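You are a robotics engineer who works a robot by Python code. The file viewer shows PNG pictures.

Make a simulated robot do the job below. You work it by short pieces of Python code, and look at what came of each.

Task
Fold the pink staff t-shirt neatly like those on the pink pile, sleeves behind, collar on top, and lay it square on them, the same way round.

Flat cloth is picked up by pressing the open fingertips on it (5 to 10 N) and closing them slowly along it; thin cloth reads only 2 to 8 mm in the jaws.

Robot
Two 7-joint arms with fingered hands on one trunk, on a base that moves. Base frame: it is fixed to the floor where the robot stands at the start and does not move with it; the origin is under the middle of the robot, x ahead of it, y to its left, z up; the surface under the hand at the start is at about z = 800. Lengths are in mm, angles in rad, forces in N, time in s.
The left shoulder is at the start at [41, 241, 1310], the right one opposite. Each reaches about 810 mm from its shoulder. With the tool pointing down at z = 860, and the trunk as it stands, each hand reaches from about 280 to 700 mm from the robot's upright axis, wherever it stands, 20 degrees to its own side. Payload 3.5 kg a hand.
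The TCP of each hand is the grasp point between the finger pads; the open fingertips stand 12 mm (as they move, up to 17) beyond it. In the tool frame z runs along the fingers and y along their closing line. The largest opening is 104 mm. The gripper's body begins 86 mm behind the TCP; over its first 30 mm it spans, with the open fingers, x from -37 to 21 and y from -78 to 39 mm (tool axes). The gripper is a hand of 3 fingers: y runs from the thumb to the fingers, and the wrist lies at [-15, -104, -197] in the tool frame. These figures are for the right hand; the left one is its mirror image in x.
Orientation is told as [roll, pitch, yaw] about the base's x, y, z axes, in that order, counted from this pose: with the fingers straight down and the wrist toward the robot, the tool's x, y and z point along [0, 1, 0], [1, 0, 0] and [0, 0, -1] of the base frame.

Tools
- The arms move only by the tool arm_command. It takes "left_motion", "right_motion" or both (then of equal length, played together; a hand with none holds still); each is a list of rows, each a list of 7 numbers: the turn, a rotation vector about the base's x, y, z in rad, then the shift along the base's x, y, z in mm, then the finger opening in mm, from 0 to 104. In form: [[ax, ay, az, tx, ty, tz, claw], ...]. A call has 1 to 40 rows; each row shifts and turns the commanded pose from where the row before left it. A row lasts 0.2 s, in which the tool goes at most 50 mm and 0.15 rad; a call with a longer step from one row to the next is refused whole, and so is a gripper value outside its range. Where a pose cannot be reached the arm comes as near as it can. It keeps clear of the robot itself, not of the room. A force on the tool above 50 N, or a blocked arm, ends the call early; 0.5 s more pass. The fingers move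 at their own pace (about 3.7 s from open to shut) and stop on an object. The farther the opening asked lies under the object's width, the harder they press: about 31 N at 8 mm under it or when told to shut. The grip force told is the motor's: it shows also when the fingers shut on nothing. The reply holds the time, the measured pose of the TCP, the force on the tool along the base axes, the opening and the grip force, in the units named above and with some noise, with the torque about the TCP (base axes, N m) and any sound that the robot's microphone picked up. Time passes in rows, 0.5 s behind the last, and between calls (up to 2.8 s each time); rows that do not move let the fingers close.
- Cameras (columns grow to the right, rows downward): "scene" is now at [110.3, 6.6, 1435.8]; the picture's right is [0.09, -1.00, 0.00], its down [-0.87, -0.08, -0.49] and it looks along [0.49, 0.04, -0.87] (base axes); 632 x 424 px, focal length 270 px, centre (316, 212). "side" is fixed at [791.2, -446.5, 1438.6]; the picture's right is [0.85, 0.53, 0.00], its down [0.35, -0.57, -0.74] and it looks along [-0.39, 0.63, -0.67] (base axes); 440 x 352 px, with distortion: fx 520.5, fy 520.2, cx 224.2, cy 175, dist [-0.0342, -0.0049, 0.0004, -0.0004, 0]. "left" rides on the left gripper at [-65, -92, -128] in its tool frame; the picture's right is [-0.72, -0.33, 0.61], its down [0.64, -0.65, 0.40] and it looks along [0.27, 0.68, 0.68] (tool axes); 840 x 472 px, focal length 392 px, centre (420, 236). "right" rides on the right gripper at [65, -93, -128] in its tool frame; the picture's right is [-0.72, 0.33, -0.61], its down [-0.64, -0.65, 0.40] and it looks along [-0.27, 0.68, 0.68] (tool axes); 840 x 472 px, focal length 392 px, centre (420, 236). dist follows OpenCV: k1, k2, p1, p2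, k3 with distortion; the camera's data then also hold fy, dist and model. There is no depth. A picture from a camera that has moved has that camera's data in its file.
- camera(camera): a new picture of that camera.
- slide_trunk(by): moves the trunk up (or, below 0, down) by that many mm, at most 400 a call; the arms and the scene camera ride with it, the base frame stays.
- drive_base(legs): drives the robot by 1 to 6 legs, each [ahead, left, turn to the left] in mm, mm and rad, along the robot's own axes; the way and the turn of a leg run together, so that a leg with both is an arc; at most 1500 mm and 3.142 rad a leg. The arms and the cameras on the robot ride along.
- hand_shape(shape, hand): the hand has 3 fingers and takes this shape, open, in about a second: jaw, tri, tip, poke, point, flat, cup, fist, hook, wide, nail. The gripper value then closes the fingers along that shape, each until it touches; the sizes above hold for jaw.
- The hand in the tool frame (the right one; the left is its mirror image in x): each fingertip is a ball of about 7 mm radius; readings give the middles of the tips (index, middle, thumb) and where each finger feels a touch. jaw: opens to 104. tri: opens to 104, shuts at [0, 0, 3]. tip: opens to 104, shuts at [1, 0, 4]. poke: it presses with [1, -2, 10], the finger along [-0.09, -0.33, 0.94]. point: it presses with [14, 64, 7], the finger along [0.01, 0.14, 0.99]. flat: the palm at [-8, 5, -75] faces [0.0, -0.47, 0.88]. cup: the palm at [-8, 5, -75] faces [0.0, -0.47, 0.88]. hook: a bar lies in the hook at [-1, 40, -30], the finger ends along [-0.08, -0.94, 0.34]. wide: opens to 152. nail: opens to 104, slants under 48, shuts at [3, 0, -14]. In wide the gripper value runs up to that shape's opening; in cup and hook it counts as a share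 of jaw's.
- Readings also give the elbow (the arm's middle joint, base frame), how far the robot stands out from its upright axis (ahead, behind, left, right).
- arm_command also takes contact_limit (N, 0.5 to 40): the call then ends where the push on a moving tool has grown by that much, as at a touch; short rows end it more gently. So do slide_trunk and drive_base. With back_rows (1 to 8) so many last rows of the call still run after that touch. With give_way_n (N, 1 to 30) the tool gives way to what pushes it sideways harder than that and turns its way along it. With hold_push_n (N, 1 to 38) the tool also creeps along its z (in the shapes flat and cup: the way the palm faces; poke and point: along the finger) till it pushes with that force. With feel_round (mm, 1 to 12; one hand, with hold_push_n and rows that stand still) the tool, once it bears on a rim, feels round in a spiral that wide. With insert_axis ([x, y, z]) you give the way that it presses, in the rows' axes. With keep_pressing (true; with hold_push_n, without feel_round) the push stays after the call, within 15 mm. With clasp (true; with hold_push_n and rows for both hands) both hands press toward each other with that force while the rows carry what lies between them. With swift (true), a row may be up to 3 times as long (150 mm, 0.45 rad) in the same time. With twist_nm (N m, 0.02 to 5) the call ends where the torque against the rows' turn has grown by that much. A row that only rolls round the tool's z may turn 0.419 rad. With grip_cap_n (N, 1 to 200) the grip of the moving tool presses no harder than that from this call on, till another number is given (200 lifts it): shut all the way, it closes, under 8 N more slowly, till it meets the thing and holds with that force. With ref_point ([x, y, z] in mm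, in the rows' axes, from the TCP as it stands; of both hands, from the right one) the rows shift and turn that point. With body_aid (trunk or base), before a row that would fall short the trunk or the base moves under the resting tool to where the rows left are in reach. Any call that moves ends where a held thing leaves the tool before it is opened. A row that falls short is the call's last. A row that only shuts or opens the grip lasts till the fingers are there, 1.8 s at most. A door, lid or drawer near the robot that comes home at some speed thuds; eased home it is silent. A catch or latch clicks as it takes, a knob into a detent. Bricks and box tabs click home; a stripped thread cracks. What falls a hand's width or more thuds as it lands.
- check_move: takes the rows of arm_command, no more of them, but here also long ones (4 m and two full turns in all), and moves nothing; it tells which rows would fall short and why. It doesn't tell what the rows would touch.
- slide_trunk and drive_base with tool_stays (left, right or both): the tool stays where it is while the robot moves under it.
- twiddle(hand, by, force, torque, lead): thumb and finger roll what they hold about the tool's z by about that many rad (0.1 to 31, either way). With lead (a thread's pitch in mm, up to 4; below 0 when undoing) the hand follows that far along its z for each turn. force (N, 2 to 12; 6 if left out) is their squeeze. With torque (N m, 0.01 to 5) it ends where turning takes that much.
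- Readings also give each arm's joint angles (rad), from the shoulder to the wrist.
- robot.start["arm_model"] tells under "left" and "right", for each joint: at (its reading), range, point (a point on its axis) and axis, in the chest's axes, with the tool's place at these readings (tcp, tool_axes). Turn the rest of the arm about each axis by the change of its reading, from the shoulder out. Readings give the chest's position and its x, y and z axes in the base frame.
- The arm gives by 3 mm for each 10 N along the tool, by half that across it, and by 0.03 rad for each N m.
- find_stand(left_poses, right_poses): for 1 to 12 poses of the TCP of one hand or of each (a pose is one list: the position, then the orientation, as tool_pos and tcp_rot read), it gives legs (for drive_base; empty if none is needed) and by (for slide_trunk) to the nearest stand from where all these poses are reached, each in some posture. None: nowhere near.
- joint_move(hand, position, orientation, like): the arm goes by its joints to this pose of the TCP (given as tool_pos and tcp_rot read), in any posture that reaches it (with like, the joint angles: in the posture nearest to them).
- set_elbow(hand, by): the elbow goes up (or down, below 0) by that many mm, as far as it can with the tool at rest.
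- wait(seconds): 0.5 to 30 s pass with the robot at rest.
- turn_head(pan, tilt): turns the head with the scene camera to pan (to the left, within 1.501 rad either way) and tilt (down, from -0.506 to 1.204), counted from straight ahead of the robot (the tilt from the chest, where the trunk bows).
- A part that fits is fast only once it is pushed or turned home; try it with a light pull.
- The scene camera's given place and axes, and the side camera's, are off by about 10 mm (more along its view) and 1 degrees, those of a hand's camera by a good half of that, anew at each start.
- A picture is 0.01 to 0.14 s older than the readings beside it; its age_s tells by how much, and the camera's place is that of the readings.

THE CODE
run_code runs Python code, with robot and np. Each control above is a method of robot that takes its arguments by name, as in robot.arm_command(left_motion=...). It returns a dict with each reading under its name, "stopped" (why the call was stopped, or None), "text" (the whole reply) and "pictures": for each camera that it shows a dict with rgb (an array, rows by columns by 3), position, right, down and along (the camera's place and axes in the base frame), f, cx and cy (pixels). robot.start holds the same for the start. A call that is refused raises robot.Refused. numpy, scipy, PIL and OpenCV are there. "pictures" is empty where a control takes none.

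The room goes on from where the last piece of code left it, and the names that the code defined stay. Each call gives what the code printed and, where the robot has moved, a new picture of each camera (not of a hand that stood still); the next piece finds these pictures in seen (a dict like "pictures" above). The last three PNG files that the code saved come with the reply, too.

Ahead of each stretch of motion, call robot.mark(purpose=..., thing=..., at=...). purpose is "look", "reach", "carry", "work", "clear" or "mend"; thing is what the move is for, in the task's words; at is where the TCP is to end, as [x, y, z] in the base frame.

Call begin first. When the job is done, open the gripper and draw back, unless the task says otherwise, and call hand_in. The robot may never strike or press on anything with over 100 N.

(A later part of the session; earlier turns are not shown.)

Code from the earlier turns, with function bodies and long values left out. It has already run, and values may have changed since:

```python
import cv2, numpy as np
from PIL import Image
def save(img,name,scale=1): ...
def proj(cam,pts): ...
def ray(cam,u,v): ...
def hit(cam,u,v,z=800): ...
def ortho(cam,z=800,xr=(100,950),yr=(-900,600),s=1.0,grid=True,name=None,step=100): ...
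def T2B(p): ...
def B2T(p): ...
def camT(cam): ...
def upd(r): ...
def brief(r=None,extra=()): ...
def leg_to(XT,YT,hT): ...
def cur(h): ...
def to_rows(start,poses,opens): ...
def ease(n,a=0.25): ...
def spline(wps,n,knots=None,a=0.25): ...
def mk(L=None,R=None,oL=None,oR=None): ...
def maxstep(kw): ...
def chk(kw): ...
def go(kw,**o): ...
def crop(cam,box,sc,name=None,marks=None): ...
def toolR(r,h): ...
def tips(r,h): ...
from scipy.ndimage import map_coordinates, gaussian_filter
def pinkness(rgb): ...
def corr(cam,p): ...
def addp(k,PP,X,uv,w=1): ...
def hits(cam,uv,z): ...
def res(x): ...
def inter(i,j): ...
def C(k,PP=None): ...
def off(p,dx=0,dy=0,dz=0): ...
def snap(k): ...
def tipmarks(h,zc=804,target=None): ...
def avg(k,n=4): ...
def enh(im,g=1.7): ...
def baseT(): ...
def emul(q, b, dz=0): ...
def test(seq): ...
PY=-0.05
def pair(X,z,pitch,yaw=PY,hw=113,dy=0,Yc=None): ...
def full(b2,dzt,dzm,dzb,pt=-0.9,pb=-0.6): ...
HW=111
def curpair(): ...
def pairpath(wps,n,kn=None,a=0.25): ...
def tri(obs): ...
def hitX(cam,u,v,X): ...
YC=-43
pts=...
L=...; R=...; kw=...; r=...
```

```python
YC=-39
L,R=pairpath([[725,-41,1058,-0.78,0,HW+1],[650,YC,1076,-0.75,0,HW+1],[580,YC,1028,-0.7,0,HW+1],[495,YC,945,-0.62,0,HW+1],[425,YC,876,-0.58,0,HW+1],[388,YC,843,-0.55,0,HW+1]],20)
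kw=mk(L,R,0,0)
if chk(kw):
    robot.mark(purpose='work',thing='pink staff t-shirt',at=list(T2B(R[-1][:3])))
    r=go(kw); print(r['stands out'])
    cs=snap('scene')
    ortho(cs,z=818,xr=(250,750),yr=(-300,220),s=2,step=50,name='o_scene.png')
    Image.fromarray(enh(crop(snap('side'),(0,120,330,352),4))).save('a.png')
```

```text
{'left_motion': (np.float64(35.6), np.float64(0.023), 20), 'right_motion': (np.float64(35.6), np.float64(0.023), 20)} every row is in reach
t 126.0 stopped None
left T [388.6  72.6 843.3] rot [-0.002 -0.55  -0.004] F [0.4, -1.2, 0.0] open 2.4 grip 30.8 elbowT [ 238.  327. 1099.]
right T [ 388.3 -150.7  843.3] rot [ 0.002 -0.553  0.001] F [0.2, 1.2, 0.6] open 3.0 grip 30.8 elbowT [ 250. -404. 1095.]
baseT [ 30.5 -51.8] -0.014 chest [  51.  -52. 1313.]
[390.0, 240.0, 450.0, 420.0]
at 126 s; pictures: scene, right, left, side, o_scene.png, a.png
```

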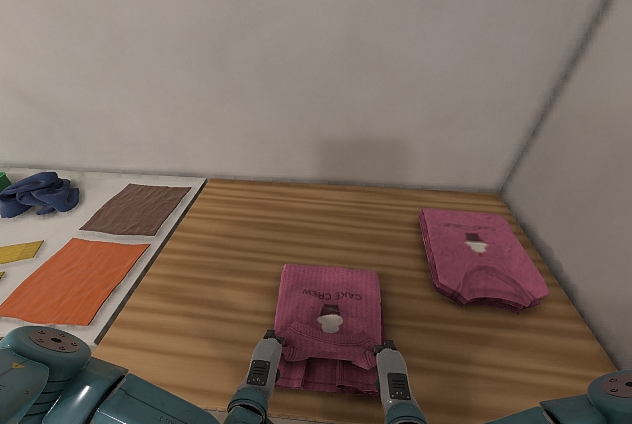

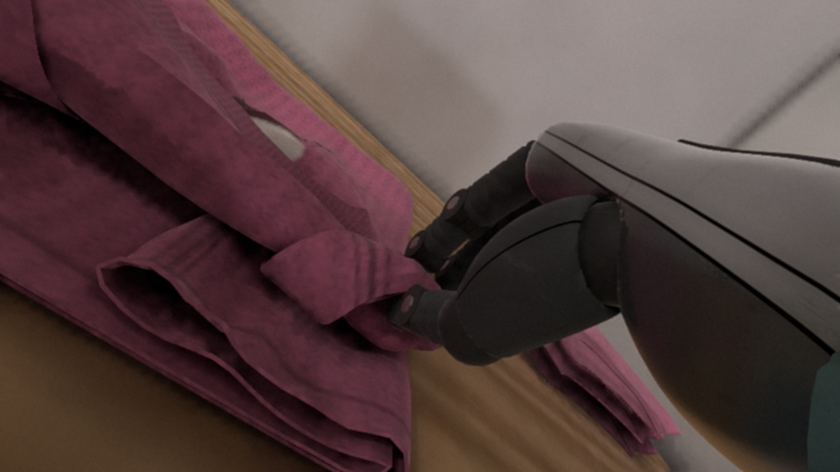

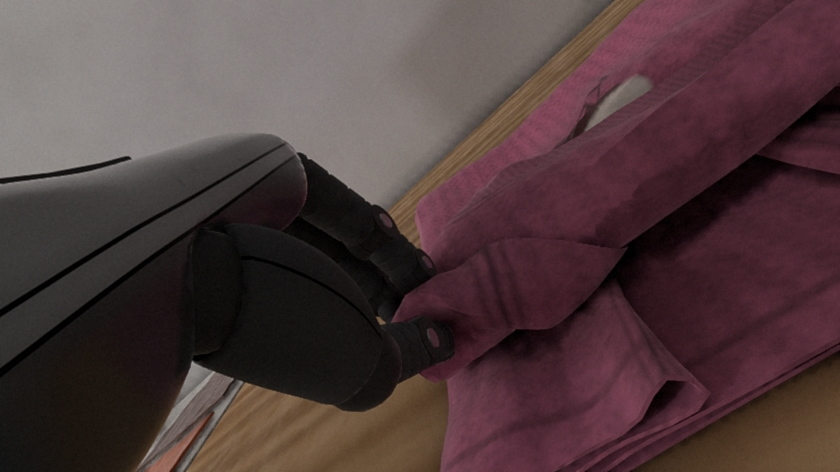

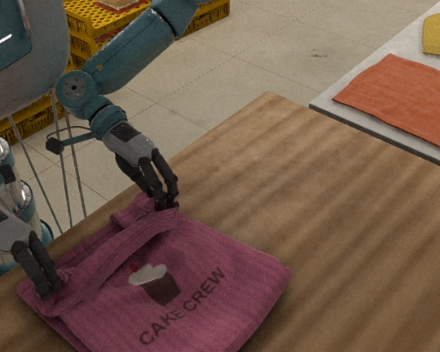

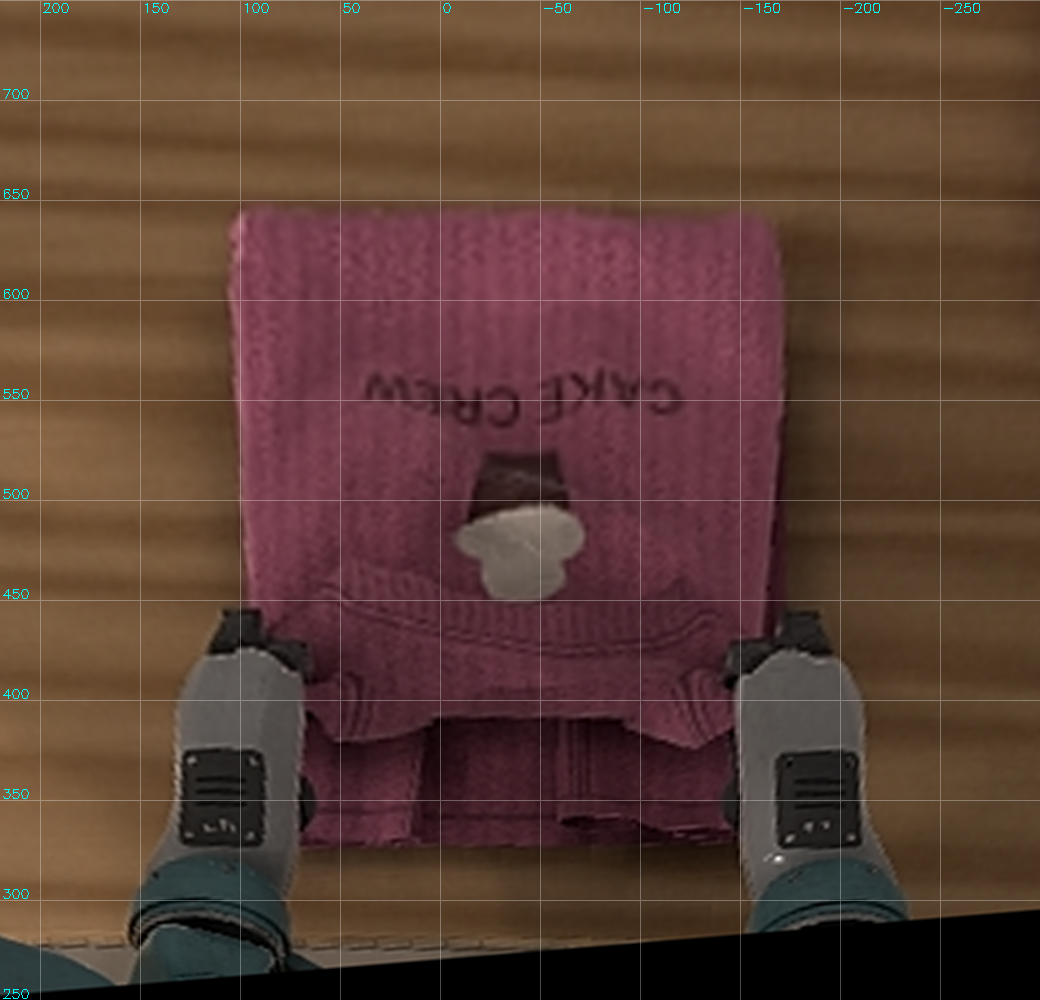

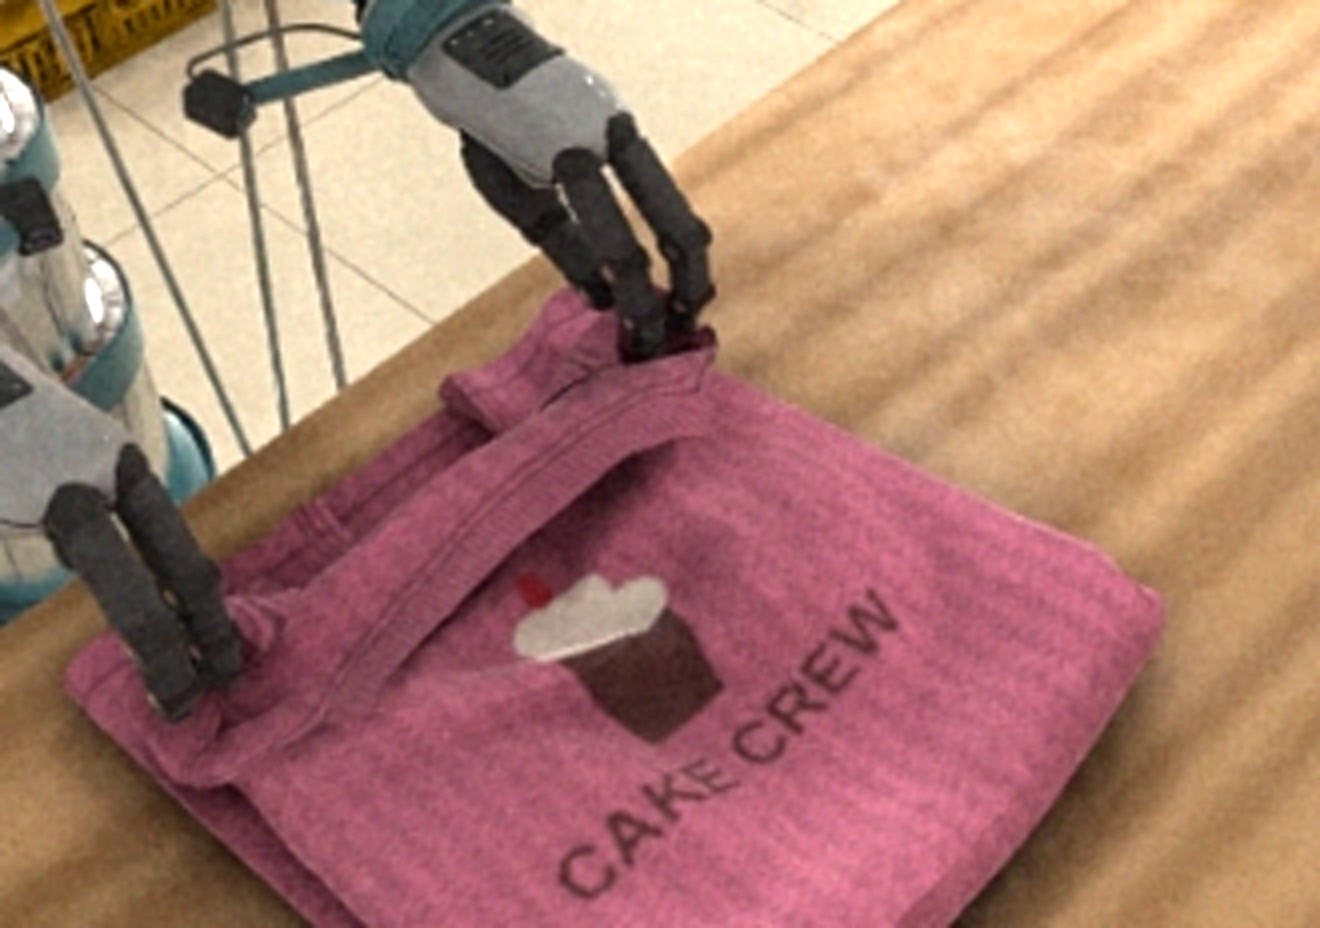

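```python
P15=dict(seen)
l0,r0=cur('left'),cur('right')
n=11; kn=[0,.4,.7,1]
L=spline([l0,[384,73,845,0,-0.35,0],[388,70,875,0,-0.1,-0.1],[420,52,895,0,0.1,-0.2]],n,kn,a=0.15)
R=spline([r0,[384,-151,845,0,-0.35,0],[388,-148,875,0,-0.1,0.1],[420,-130,895,0,0.1,0.2]],n,kn,a=0.15)
kw=mk(L,R,44,44)
if chk(kw):
    robot.mark(purpose='clear',thing='pink staff t-shirt',at=list(T2B(R[-1][:3])))
    r=go(kw)
    cs=snap('scene')
    ortho(cs,z=825,xr=(250,750),yr=(-300,220),s=2,step=50,name='o_scene.png')
    Image.fromarray(enh(crop(snap('side'),(0,120,330,352),4))).save('a.png')
```

```text
{'left_motion': (np.float64(16.4), np.float64(0.105), 11), 'right_motion': (np.float64(16.4), np.float64(0.105), 11)} every row is in reach
t 129.2 stopped None
left T [419.9  51.1 895.9] rot [-0.002  0.096 -0.199] F [-0.5, 0.0, -0.2] open 44.9 grip 0.1 elbowT [ 306.  345. 1194.]
right T [ 420.3 -130.   895.2] rot [0.002 0.103 0.199] F [-0.4, -0.1, -0.1] open 44.9 grip 0.0 elbowT [ 313. -425. 1190.]
baseT [ 30.5 -51.8] -0.014 chest [  51.  -52. 1312.]
at 129 s; pictures: scene, right, left, side, o_scene.png, a.png
```

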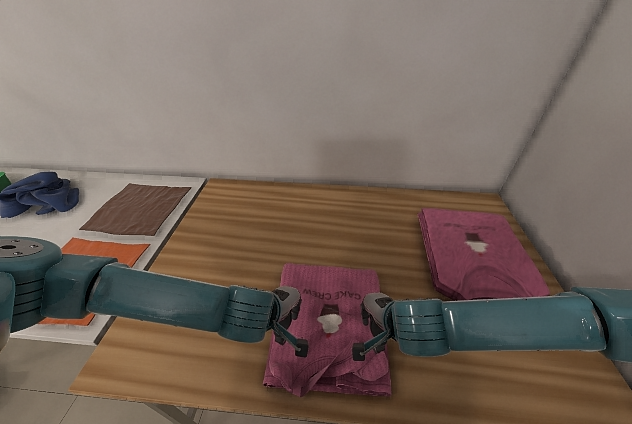

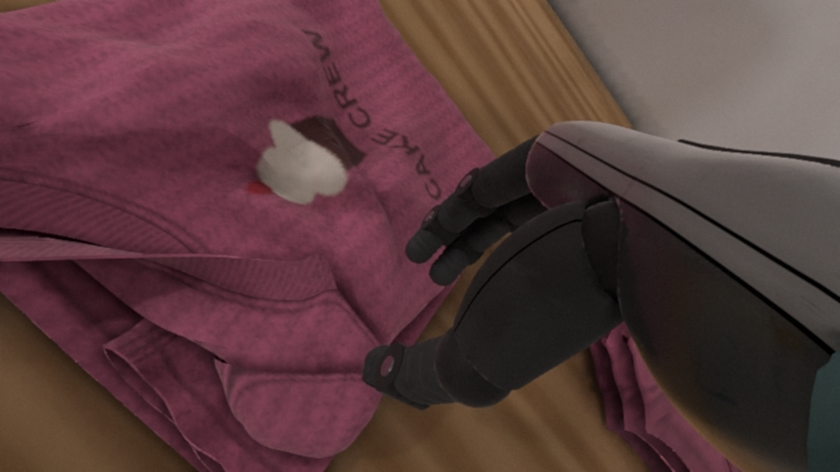

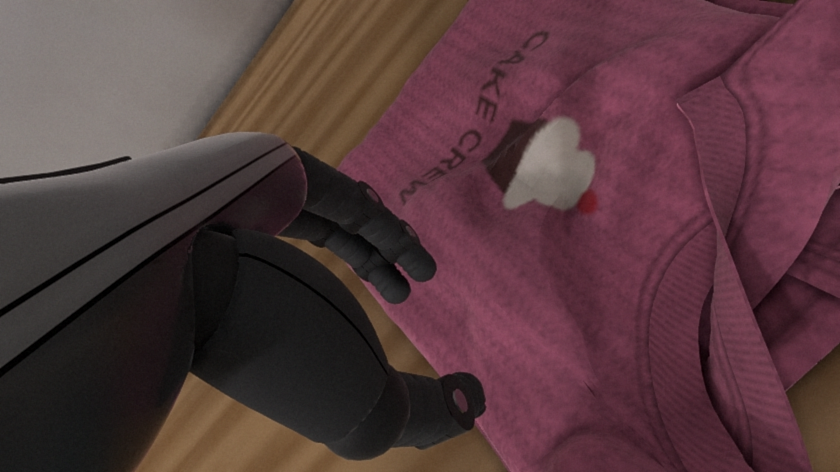

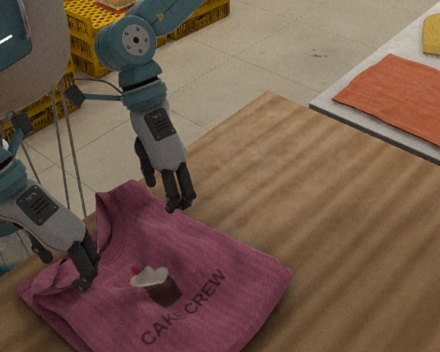

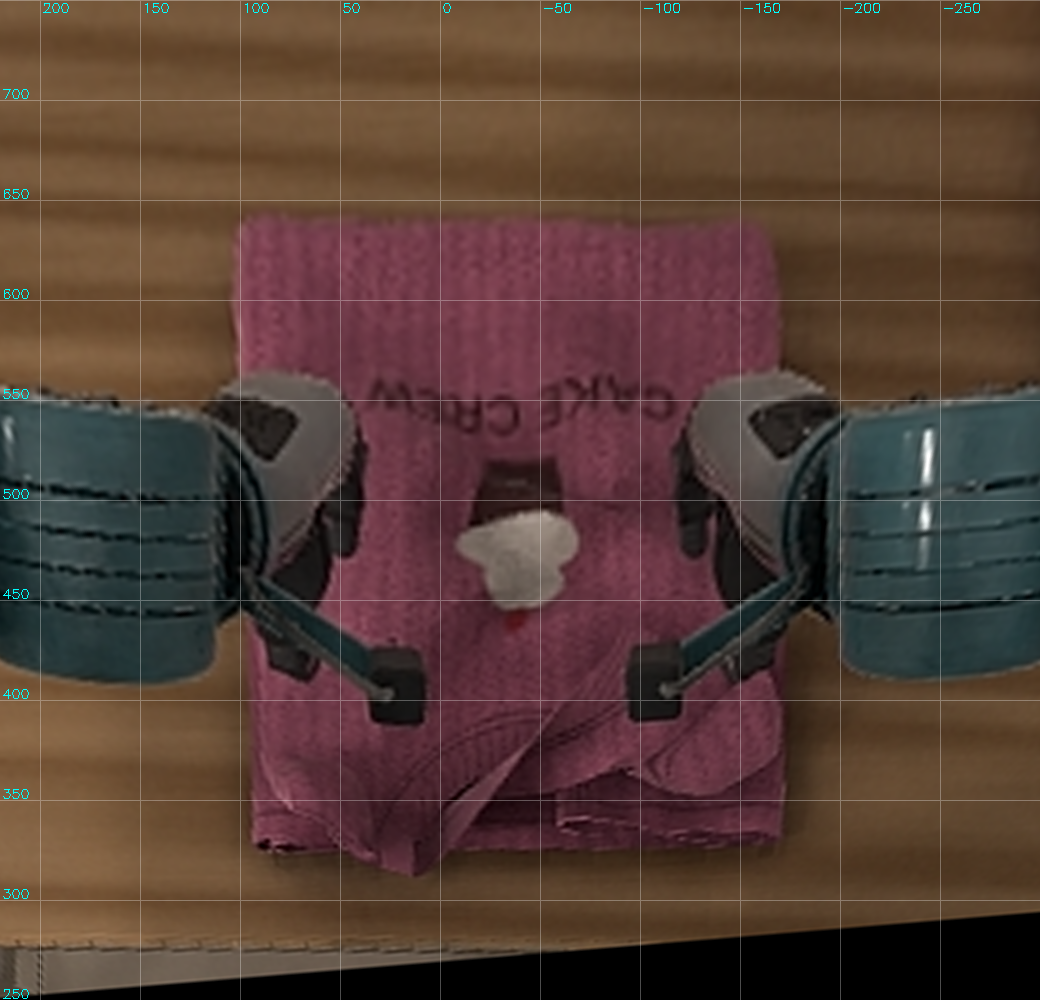

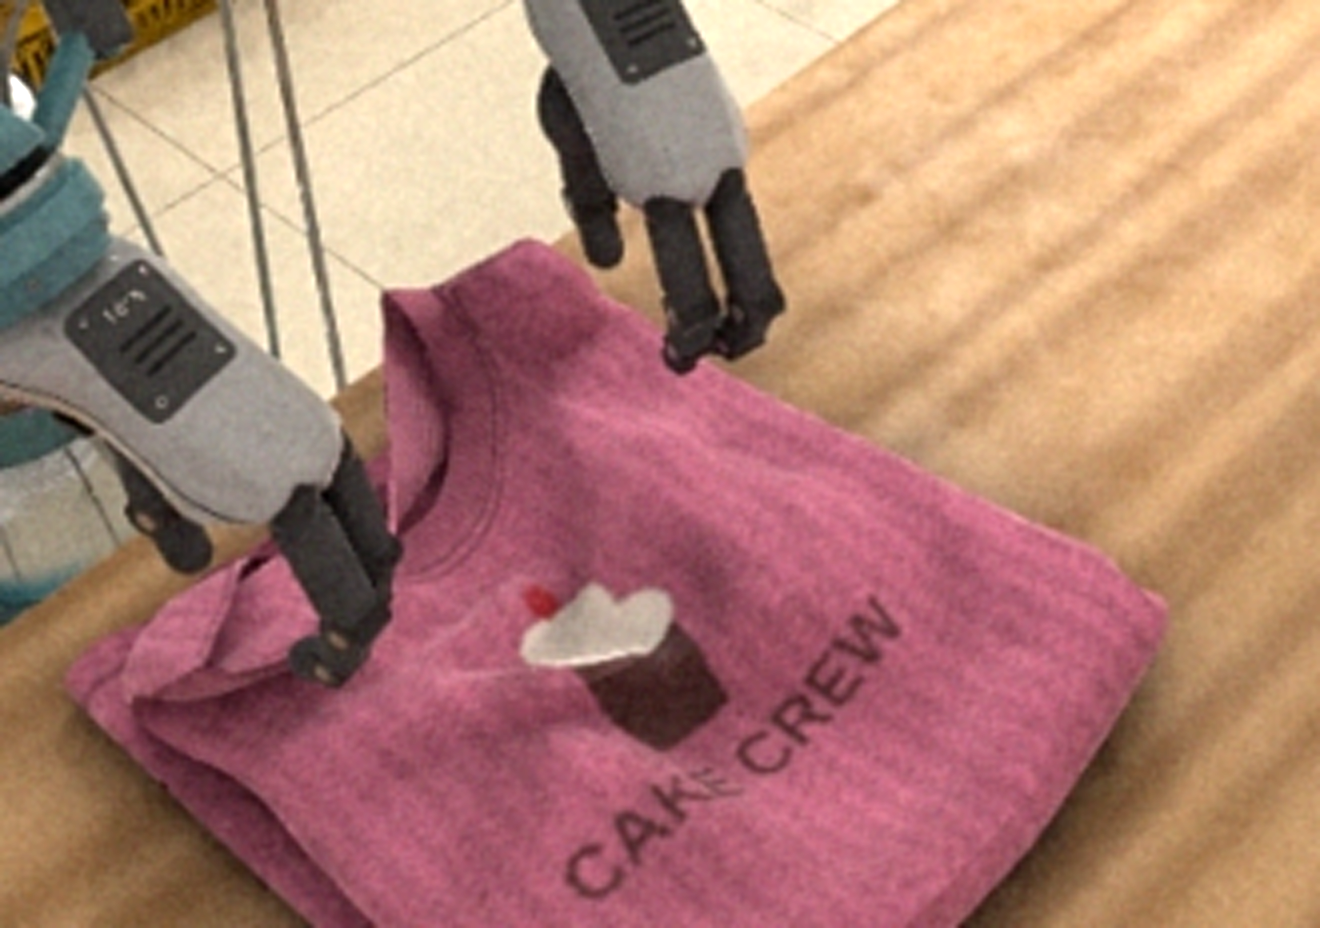

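```python
P16=dict(seen)
cl=avg('left',4); cr=avg('right',4); cs=avg('scene',3)
print('tip',tri([(cr,(323,254)),(cl,(677,103))]).round(), 'cherry',tri([(cr,(258,187)),(cl,(587,202))]).round(),'C',tri([(cr,(433,188)),(cl,(537,40))]).round())
def sweep(c1,c2,xr,yr,zs,s=1.0,win=9):
    best=None
    sc=[]
    for z in zs:
        I=[]
        for c in (c1,c2):
            g=ortho(c,z=z,xr=xr,yr=yr,s=s,grid=False).astype(np.float32); m=(g[...,0]>g[...,1]*1.25)|(g.sum(-1)>330); g=g.mean(-1)
            g=gaussian_filter(g,0.8)-gaussian_filter(g,5); I.append((g,m))
        a,b=I[0][0],I[1][0]; f=lambda x:gaussian_filter(x,win)
        sc.append(f(a*b)/np.sqrt(f(a*a)*f(b*b)+1e-3)*(I[0][1]&I[1][1]))
    sc=np.array(sc); return np.array(zs)[sc.argmax(0)],sc.max(0)
xr=(300,560);yr=(-190,120)
Z,Q=sweep(cl,cr,xr,yr,np.arange(800,870,1.0),win=6)
np.set_printoptions(linewidth=200)
ys=np.arange(100,-180,-20); print('     ',ys)
for X in range(540,310,-20):
    print(X,' '.join(('%4d'%Z[xr[1]-X,yr[1]-y] if Q[xr[1]-X,yr[1]-y]>0.5 else '   .') for y in ys))
Image.fromarray(np.hstack([enh(ortho(c,z=828,xr=(280,520),yr=(-200,130),s=2.2,step=20)) for c in (cl,cr)])).save('a.png')
```

```text
tip [428. -90. 849.] cherry [442. -37. 820.] C [ 542. -108.  832.]
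      [ 100   80   60   40   20    0  -20  -40  -60  -80 -100 -120 -140 -160]
540    .    .    .  853  827  817  813  813  823  834  830    .    .    .
520    .    .    .  857  839    .  821  818  820  836  835    .    .    .
500    .    .    .    .  842  824  823  828  827  836  837    .  835    .
480    .    .    .    .  840  823  821  823  838  840  842  807  839  818
460  805    .  828  836  839  831  824  825  821  833  843  841  811    .
440    .    .  828  838  840  835  817  819  823  833  840  837  817    .
420    .    .  828  833  835  827  812  812  815    .  847  847  832    .
400    .    .  858  830  830  817  807  806  843  832  838  846  849    .
380    .    .    .    .  825  815    .    .  825  830  830    .    .    .
360    .    .    .    .    .  814  818  842  810  840    .    .    .    .
340    .    .    .    .    .    .  841  805    .    .    .    .    .    .
320    .    .    .    .    .    .    .    .    .    .    .    .    .    .
at 129 s; pictures: a.png
```

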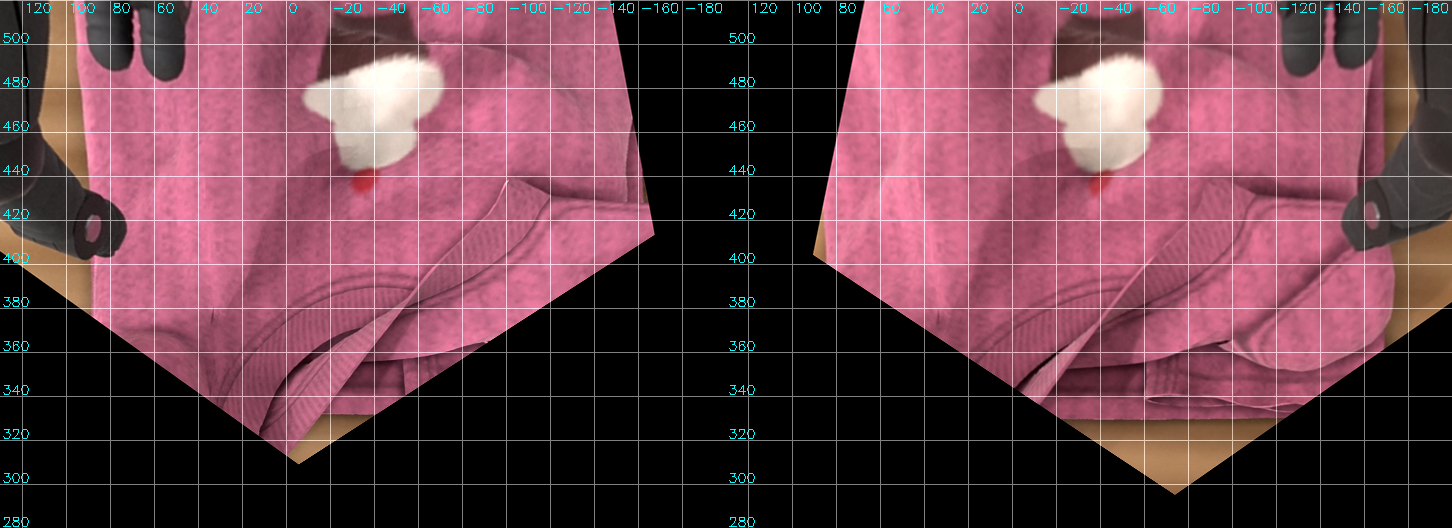

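```python
l0,r0=cur('left'),cur('right')
n=16; kn=[0,.17,.3,.55,.85,1]
L=spline([l0,[424,54,872,0,0.35,-0.2],[418,54,850,0,0.4,-0.2],[365,54,846,0,0.4,-0.2],[305,54,841,0,0.4,-0.2],[290,54,848,0,0.4,-0.2]],n,kn,a=0.15)
R=spline([r0,[430,-118,874,0,0.35,0.2],[424,-116,852,0,0.4,0.2],[368,-118,848,0,0.4,0.2],[305,-122,842,0,0.4,0.2],[290,-122,848,0,0.4,0.2]],n,kn,a=0.15)
kw=mk(L,R,44,44)
if chk(kw):
    robot.mark(purpose='work',thing='pink staff t-shirt',at=list(T2B(R[-1][:3])))
    r=go(kw)
    cs=snap('scene')
    ortho(cs,z=825,xr=(250,750),yr=(-300,220),s=2,step=50,name='o_scene.png')
    Image.fromarray(enh(crop(snap('side'),(0,120,330,352),4))).save('a.png')
```

```text
{'left_motion': (np.float64(18.7), np.float64(0.105), 16), 'right_motion': (np.float64(19.9), np.float64(0.102), 16)} every row is in reach
t 133.0 stopped None
left T [290.4  55.6 846.8] rot [ 0.007  0.405 -0.196] F [0.8, 0.2, 0.3] open 44.9 grip 0.0 elbowT [ 293.  336. 1163.]
right T [ 289.5 -122.4  847.1] rot [-0.004  0.396  0.199] F [-0.3, 0.7, 0.4] open 44.9 grip 0.1 elbowT [ 303. -405. 1156.]
baseT [ 30.5 -51.8] -0.014 chest [  51.  -52. 1313.]
at 133 s; pictures: scene, right, left, side, o_scene.png, a.png
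```

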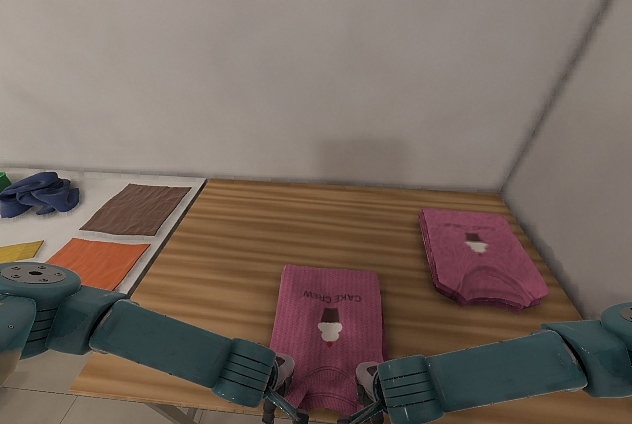

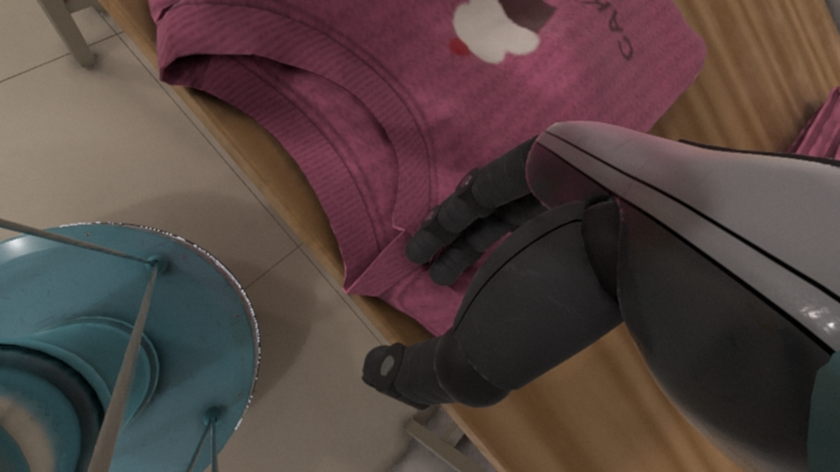

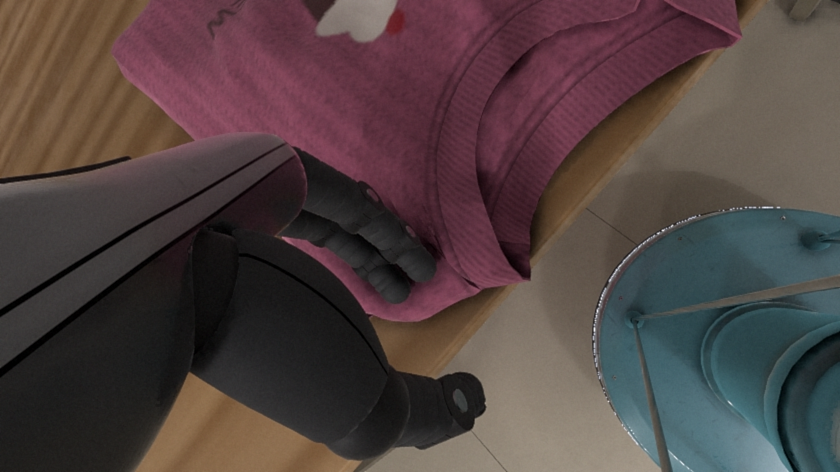

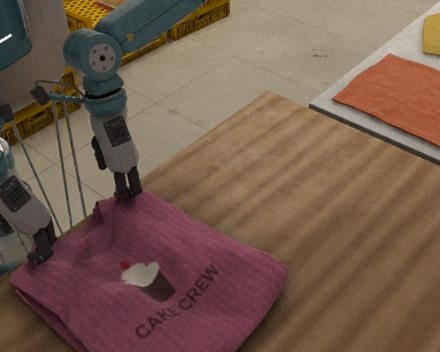

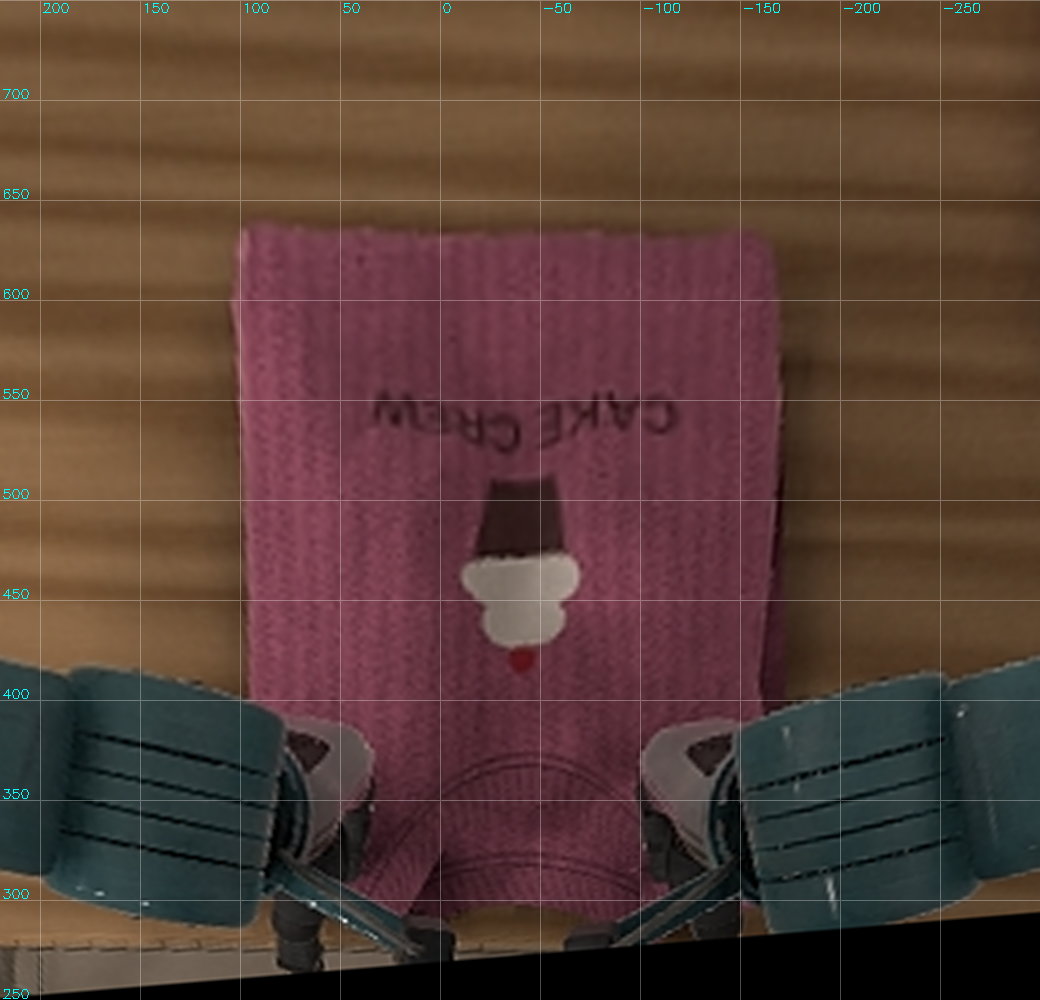

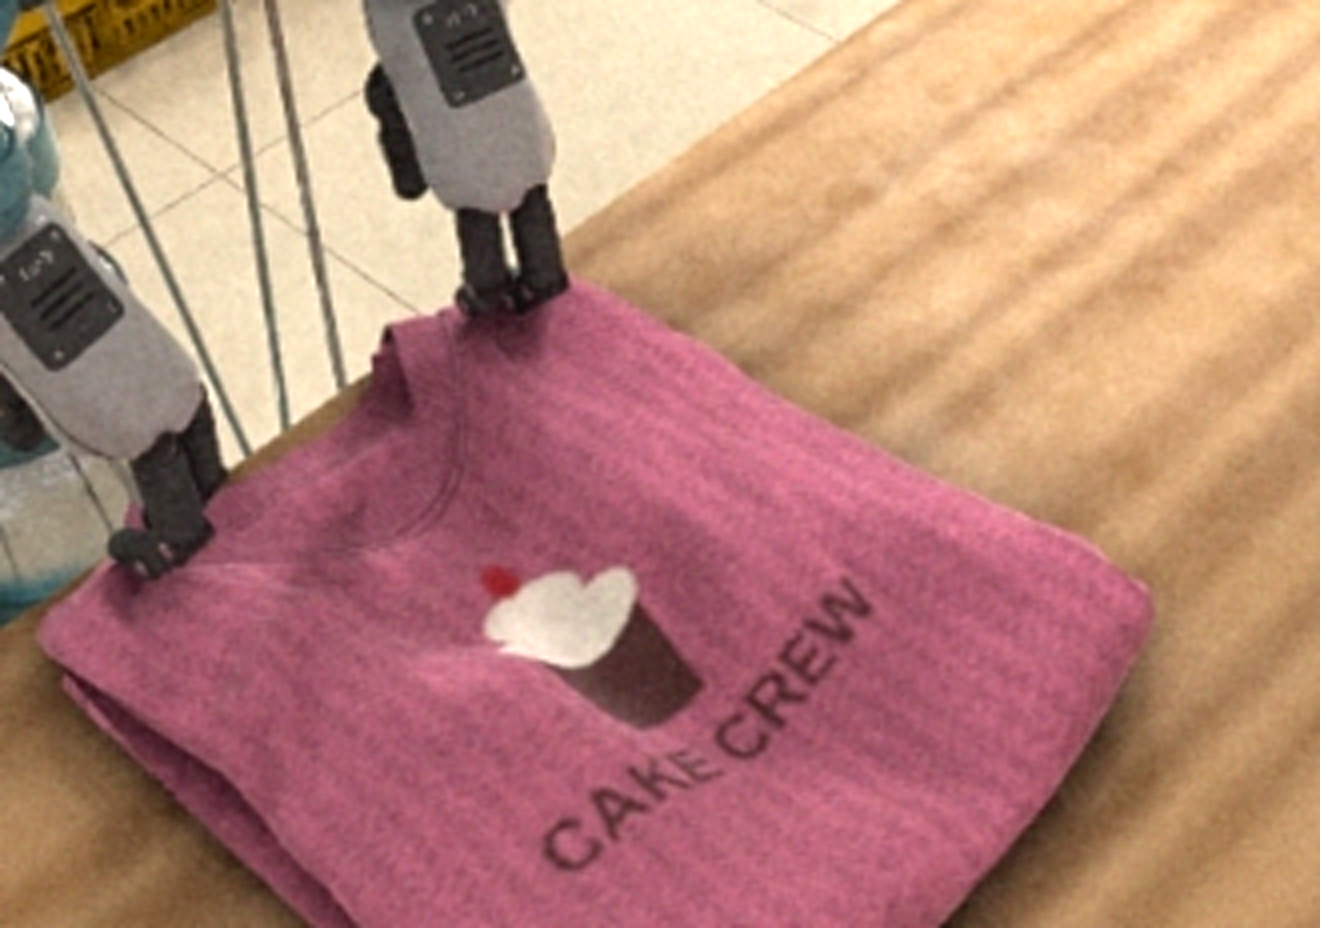

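```python
P17=dict(seen)
l0,r0=cur('left'),cur('right')
n=10; kn=[0,.25,.7,1]
L=spline([l0,[312,56,866,0,0.3,-0.15],[400,57,862,0,0.03,-0.1],[410,57,824,0,0,-0.1]],n,kn,a=0.2)
R=spline([r0,[312,-126,866,0,0.3,0.15],[400,-128,862,0,0.03,0.1],[410,-128,824,0,0,0.1]],n,kn,a=0.2)
kw=mk(L,R,44,44)
if chk(kw):
    robot.mark(purpose='work',thing='pink staff t-shirt',at=list(T2B([322,-128,818])))
    r=go(kw)
    st=np.diff(np.r_[0,ease(8)])*88
    rows=[[0,0,0,0,0,0,44]]*3+[[0,0,0,*map(float,T2B([-d,0,0])),44] for d in st]
    r=go(dict(left_motion=rows,right_motion=rows),hold_push_n=4)
    cs=snap('scene')
    ortho(cs,z=825,xr=(150,650),yr=(-300,220),s=2,step=50,name='o_scene.png')
    Image.fromarray(enh(crop(snap('side'),(0,120,330,352),4))).save('a.png')
```

```text
{'left_motion': (np.float64(30.9), np.float64(0.094), 10), 'right_motion': (np.float64(30.9), np.float64(0.095), 10)} every row is in reach
t 135.5 stopped None
left T [409.8  56.6 824.9] rot [ 0.002 -0.004 -0.103] F [-0.2, -0.1, 1.3] open 45.0 grip 0.1 elbowT [ 288.  329. 1151.]
right T [ 410.2 -127.4  824.9] rot [0.005 0.002 0.101] F [-0.8, -0.6, 2.8] open 44.7 grip 0.0 elbowT [ 296. -405. 1146.]
baseT [ 30.5 -51.8] -0.014 chest [  51.  -52. 1313.]
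t 138.3 stopped None
left T [321.8  56.6 821. ] rot [ 0.002 -0.005 -0.103] F [1.7, -0.6, 4.2] open 43.1 grip 0.1 elbowT [ 254.  339. 1121.]
right T [ 322.6 -128.1  823.3] rot [0.005 0.    0.101] F [1.1, 0.4, 3.2] open 45.6 grip 0.0 elbowT [ 265. -414. 1116.]
baseT [ 30.5 -51.8] -0.014 chest [  51.  -52. 1313.]
at 139 s; pictures: scene, right, left, side, o_scene.png, a.png
```

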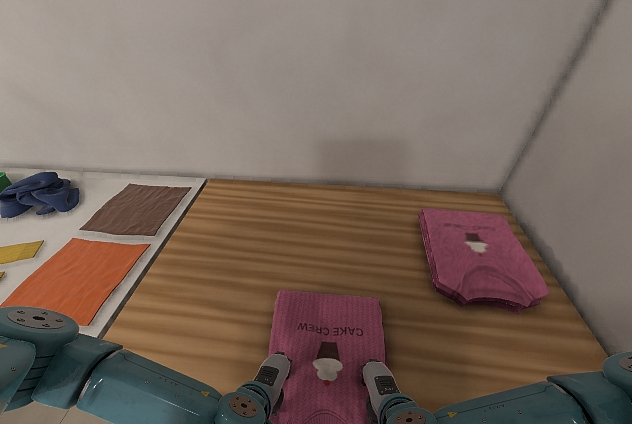

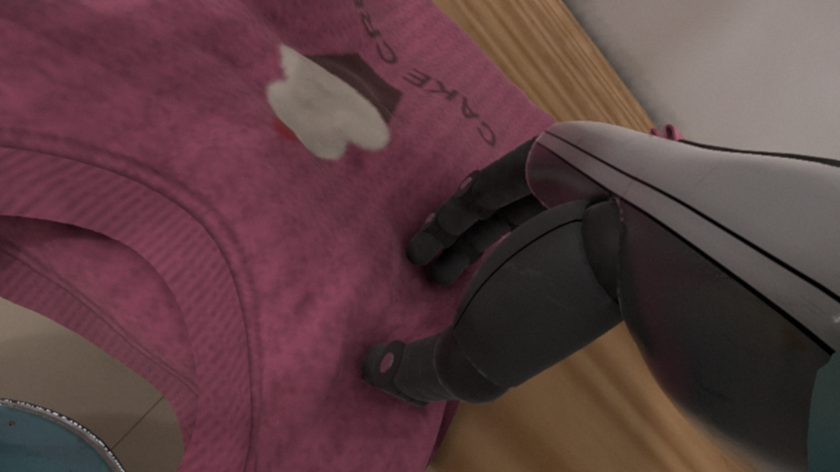

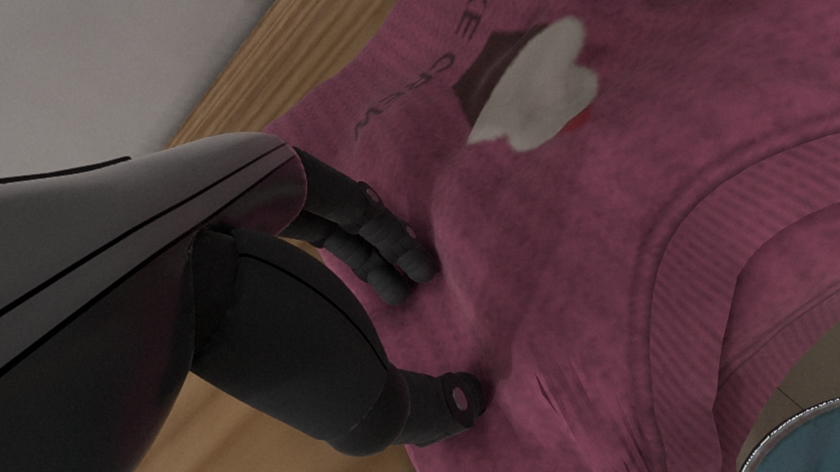

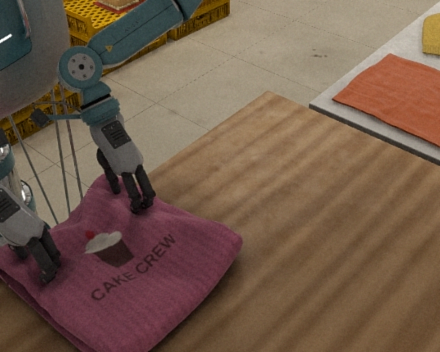

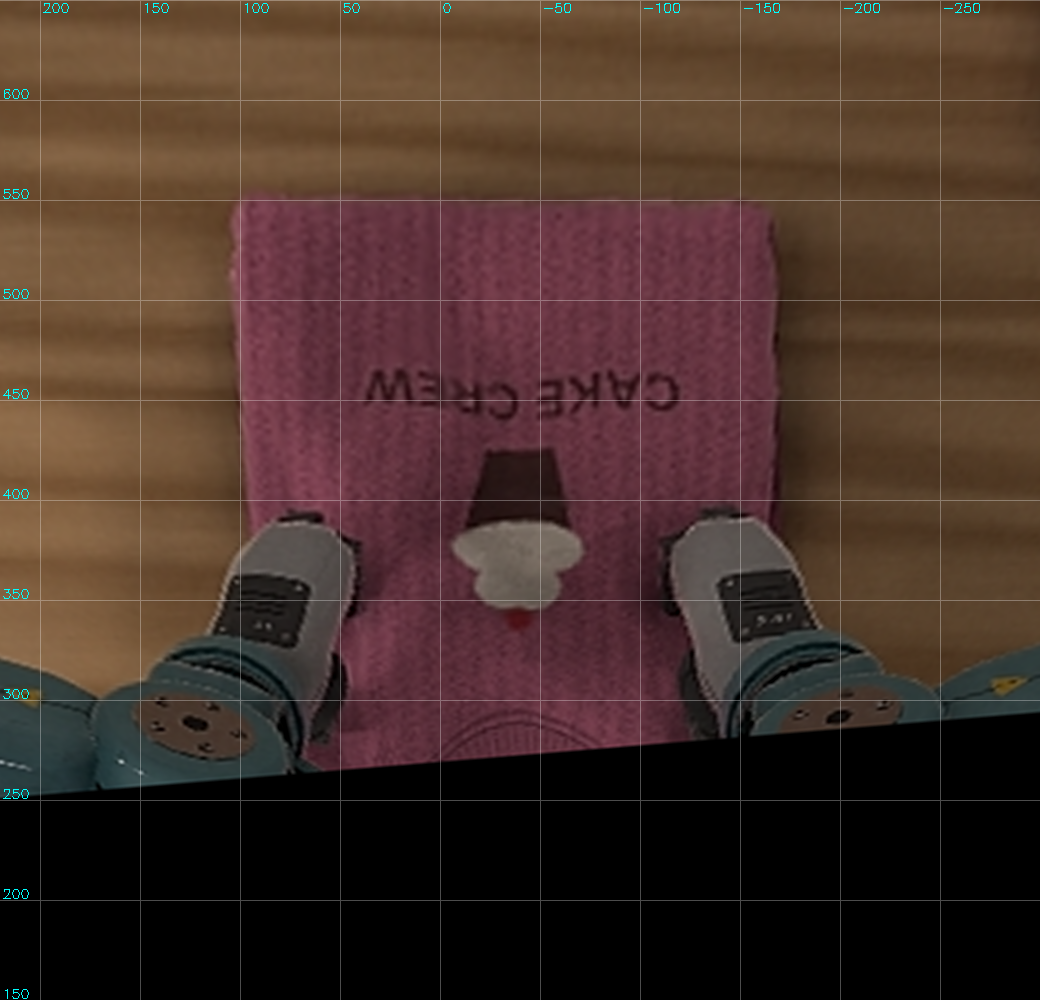

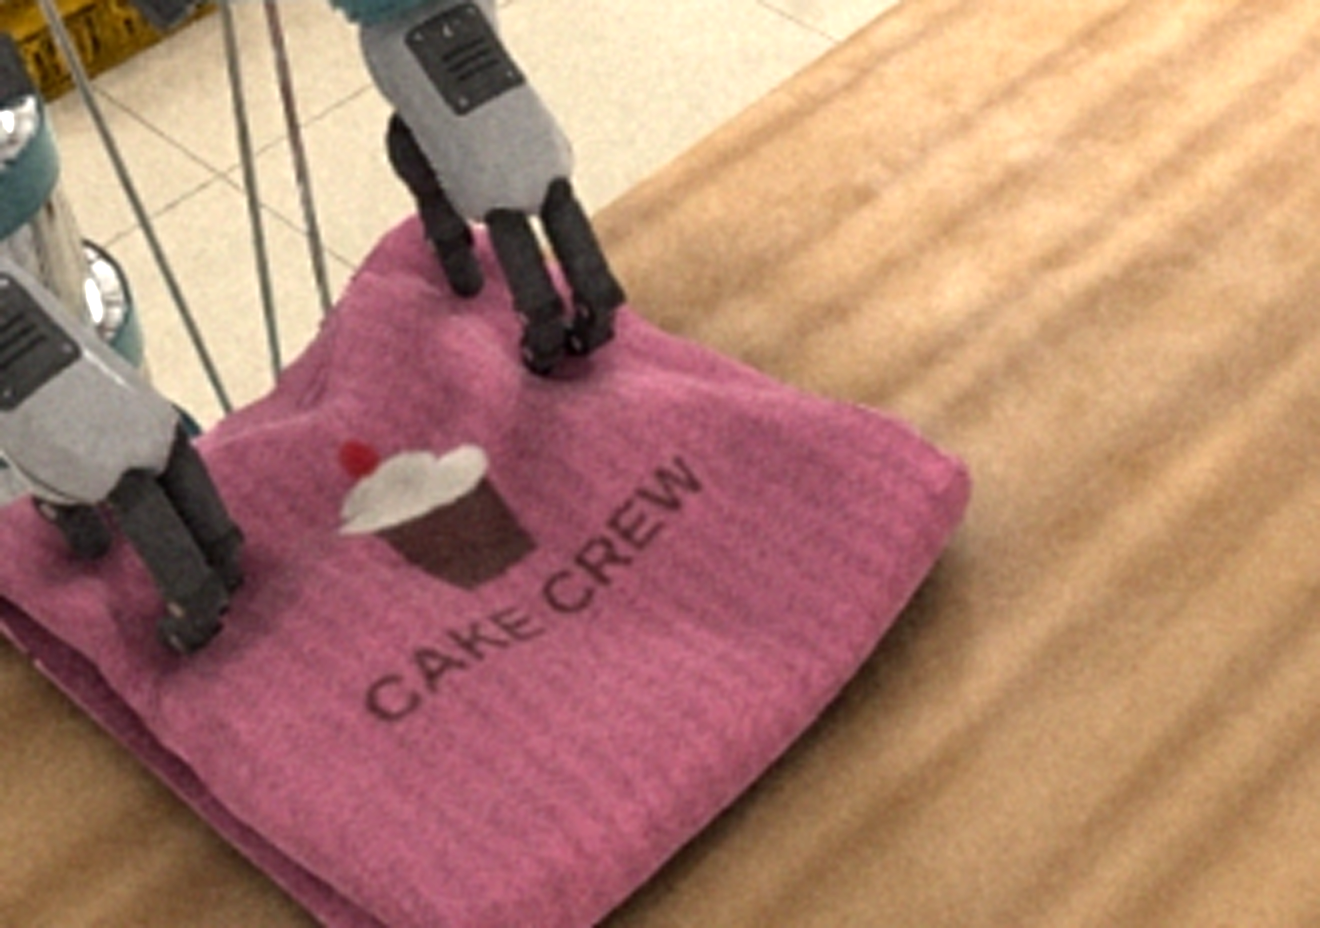

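```python
YC=-36; HW=98
b0=baseT()
l0,r0=cur('left'),cur('right')
for bx,dz in ((-230,-120),(-270,-120),(-230,-60),(-300,-160)):
  for b2 in ((140,-130,-0.4),):
    b=(bx,-45,0)
    seq=[(off(l0,0,0,55),off(r0,0,0,55),b0,0),(*pair(165,812,-1.25,0,HW,Yc=YC),b,dz),(*pair(260,812,-1.25,0,HW,Yc=YC),b,dz),(*pair(330,950,-1.1,0,HW,Yc=YC),b,dz),(*pair(420,1230,-0.9,0,HW,Yc=YC),b,dz),
         (*pair(800,1230,-1.0,PY,HW),b2,dz),(*pair(905,1190,-1.1,PY,HW),b2,dz),(*pair(800,1080,-1.0,PY,HW),b2,dz),(*pair(680,950,-0.95,PY,HW),b2,dz),(*pair(600,885,-0.95,PY,HW),b2,dz),(*pair(500,900,-0.95,PY,HW),b2,dz)]
    print(bx,dz,b2,test(seq)[:700]); print()
```

```text
-230 -120 (140, -130, -0.4) left hand would fall short: row 7 (row 7: the arm is stretched; short by 20.0 mm and 0.017 rad; no clear posture reaches the last pose from here; it does with the base -100.0 mm ahead and 0.0 to the left; it does with the tool turned by [-0.279, 0.332, -0.297] rad about the base axes; with body_aid the robot looks for a place from which the rows are in reach) | right hand would fall short: row 7, 8 (row 7: the arm is stretched; short by 50.0 mm and 0.052 rad; another posture of the arm reaches the last pose; with body_aid the robot looks for a place from which the rows are in reach)

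-270 -120 (140, -130, -0.4) left hand would fall short: row 7 (row 7: the arm is stretched; short by 21.0 mm and 0.017 rad; no clear posture reaches the last pose from here; it does with the base -100.0 mm ahead and 0.0 to the left; it does with the tool turned by [-0.279, 0.332, -0.297] rad about the base axes; with body_aid the robot looks for a place from which the rows are in reach) | right hand would fall short: row 7, 8 (row 7: the arm is stretched; short by 50.0 mm and 0.052 rad; another posture of the arm reaches the last pose; with body_aid the robot looks for a place from which the rows are in reach)

-230 -60 (140, -130, -0.4) left hand would fall short: row 7, 11 (row 7: the arm is stretched; short by 24.0 mm and 0.017 rad; no clear posture reaches the last pose from here; it does with the base -100.0 mm ahead and 0.0 to the left and the trunk moved by -150.0; it does with the tool turned by [-0.105, 0.506, 0.0] rad about the base axes; with body_aid the robot looks for a place from which the rows are in reach) | right hand would fall short: row 7, 8 (row 7: the arm is stretched; short by 50.0 mm and 0.052 rad; another posture of the arm reaches the last pose; with body_aid the robot looks for a place from which the rows are in reach)

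-300 -160 (140, -130, -0.4) left hand would fall short: row 7 (row 7: the arm is stretched; short by 23.0 mm and 0.017 rad; no clear posture reaches the last pose from here; it does with the base -100.0 mm ahead and 0.0 to the left; it does with the tool turned by [-0.14, 0.157, -0.157] rad about the base axes; with body_aid the robot looks for a place from which the rows are in reach) | right hand would fall short: row 7, 8 (row 7: the arm is stretched; short by 55.0 mm and 0.052 rad; another posture of the arm reaches the last pose; with body_aid the robot looks for a place from which the rows are in reach)
at 140 s; pictures: scene, side
```

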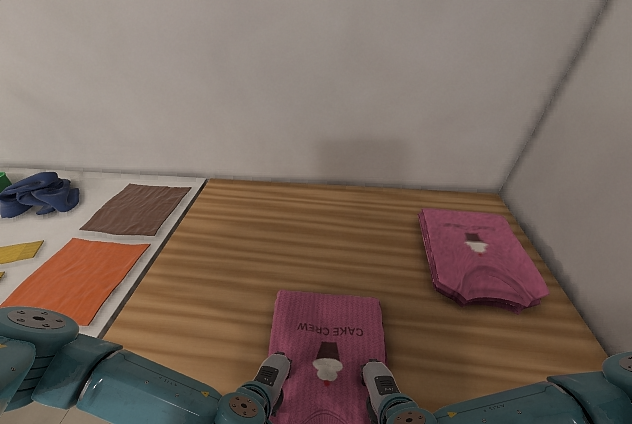

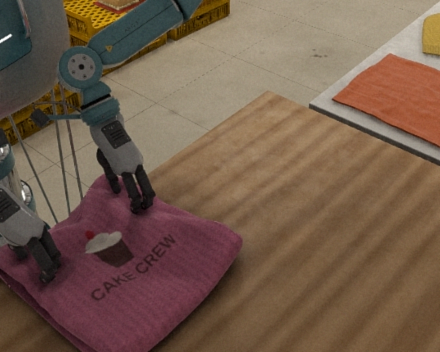

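```python
import re
def short(t): return re.findall(r'(left|right) hand would fall short: (row [\d, ]+) \(row \d+: ([^;]*); short by ([\d.]+)',t) or t[:30]
b=(-240,-45,0); dz=-120
for b2 in ((150,-170,-0.3),(150,-200,-0.25),(150,-200,-0.35),(150,-230,-0.25),(170,-170,-0.35),(170,-190,-0.3)):
  for Xf in (885,905):
    seq=[(off(l0,0,0,55),off(r0,0,0,55),b0,0),(*pair(165,812,-1.25,0,HW,Yc=YC),b,dz),(*pair(260,812,-1.25,0,HW,Yc=YC),b,dz),(*pair(330,950,-1.1,0,HW,Yc=YC),b,dz),(*pair(420,1230,-0.9,0,HW,Yc=YC),b,dz),
         (*pair(800,1230,-1.0,PY,HW),b2,dz),(*pair(Xf,1170,-1.1,PY,HW),b2,dz),(*pair(800,1080,-1.0,PY,HW),b2,dz),(*pair(680,950,-0.95,PY,HW),b2,dz),(*pair(600,885,-0.95,PY,HW),b2,dz)]
    print(b2,Xf,short(test(seq)))
```

```text
(150, -170, -0.3) 885 every row is in reach
(150, -170, -0.3) 905 [('left', 'row 7', 'the arm is stretched', '4.0')]
(150, -200, -0.25) 885 every row is in reach
(150, -200, -0.25) 905 every row is in reach
(150, -200, -0.35) 885 every row is in reach
(150, -200, -0.35) 905 [('right', 'row 7', 'the arm is stretched', '4.0')]
(150, -230, -0.25) 885 every row is in reach
(150, -230, -0.25) 905 every row is in reach
(170, -170, -0.35) 885 every row is in reach
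(170, -170, -0.35) 905 every row is in reach
(170, -190, -0.3) 885 every row is in reach
(170, -190, -0.3) 905 every row is in reach
at 140 s; pictures: scene, side
```

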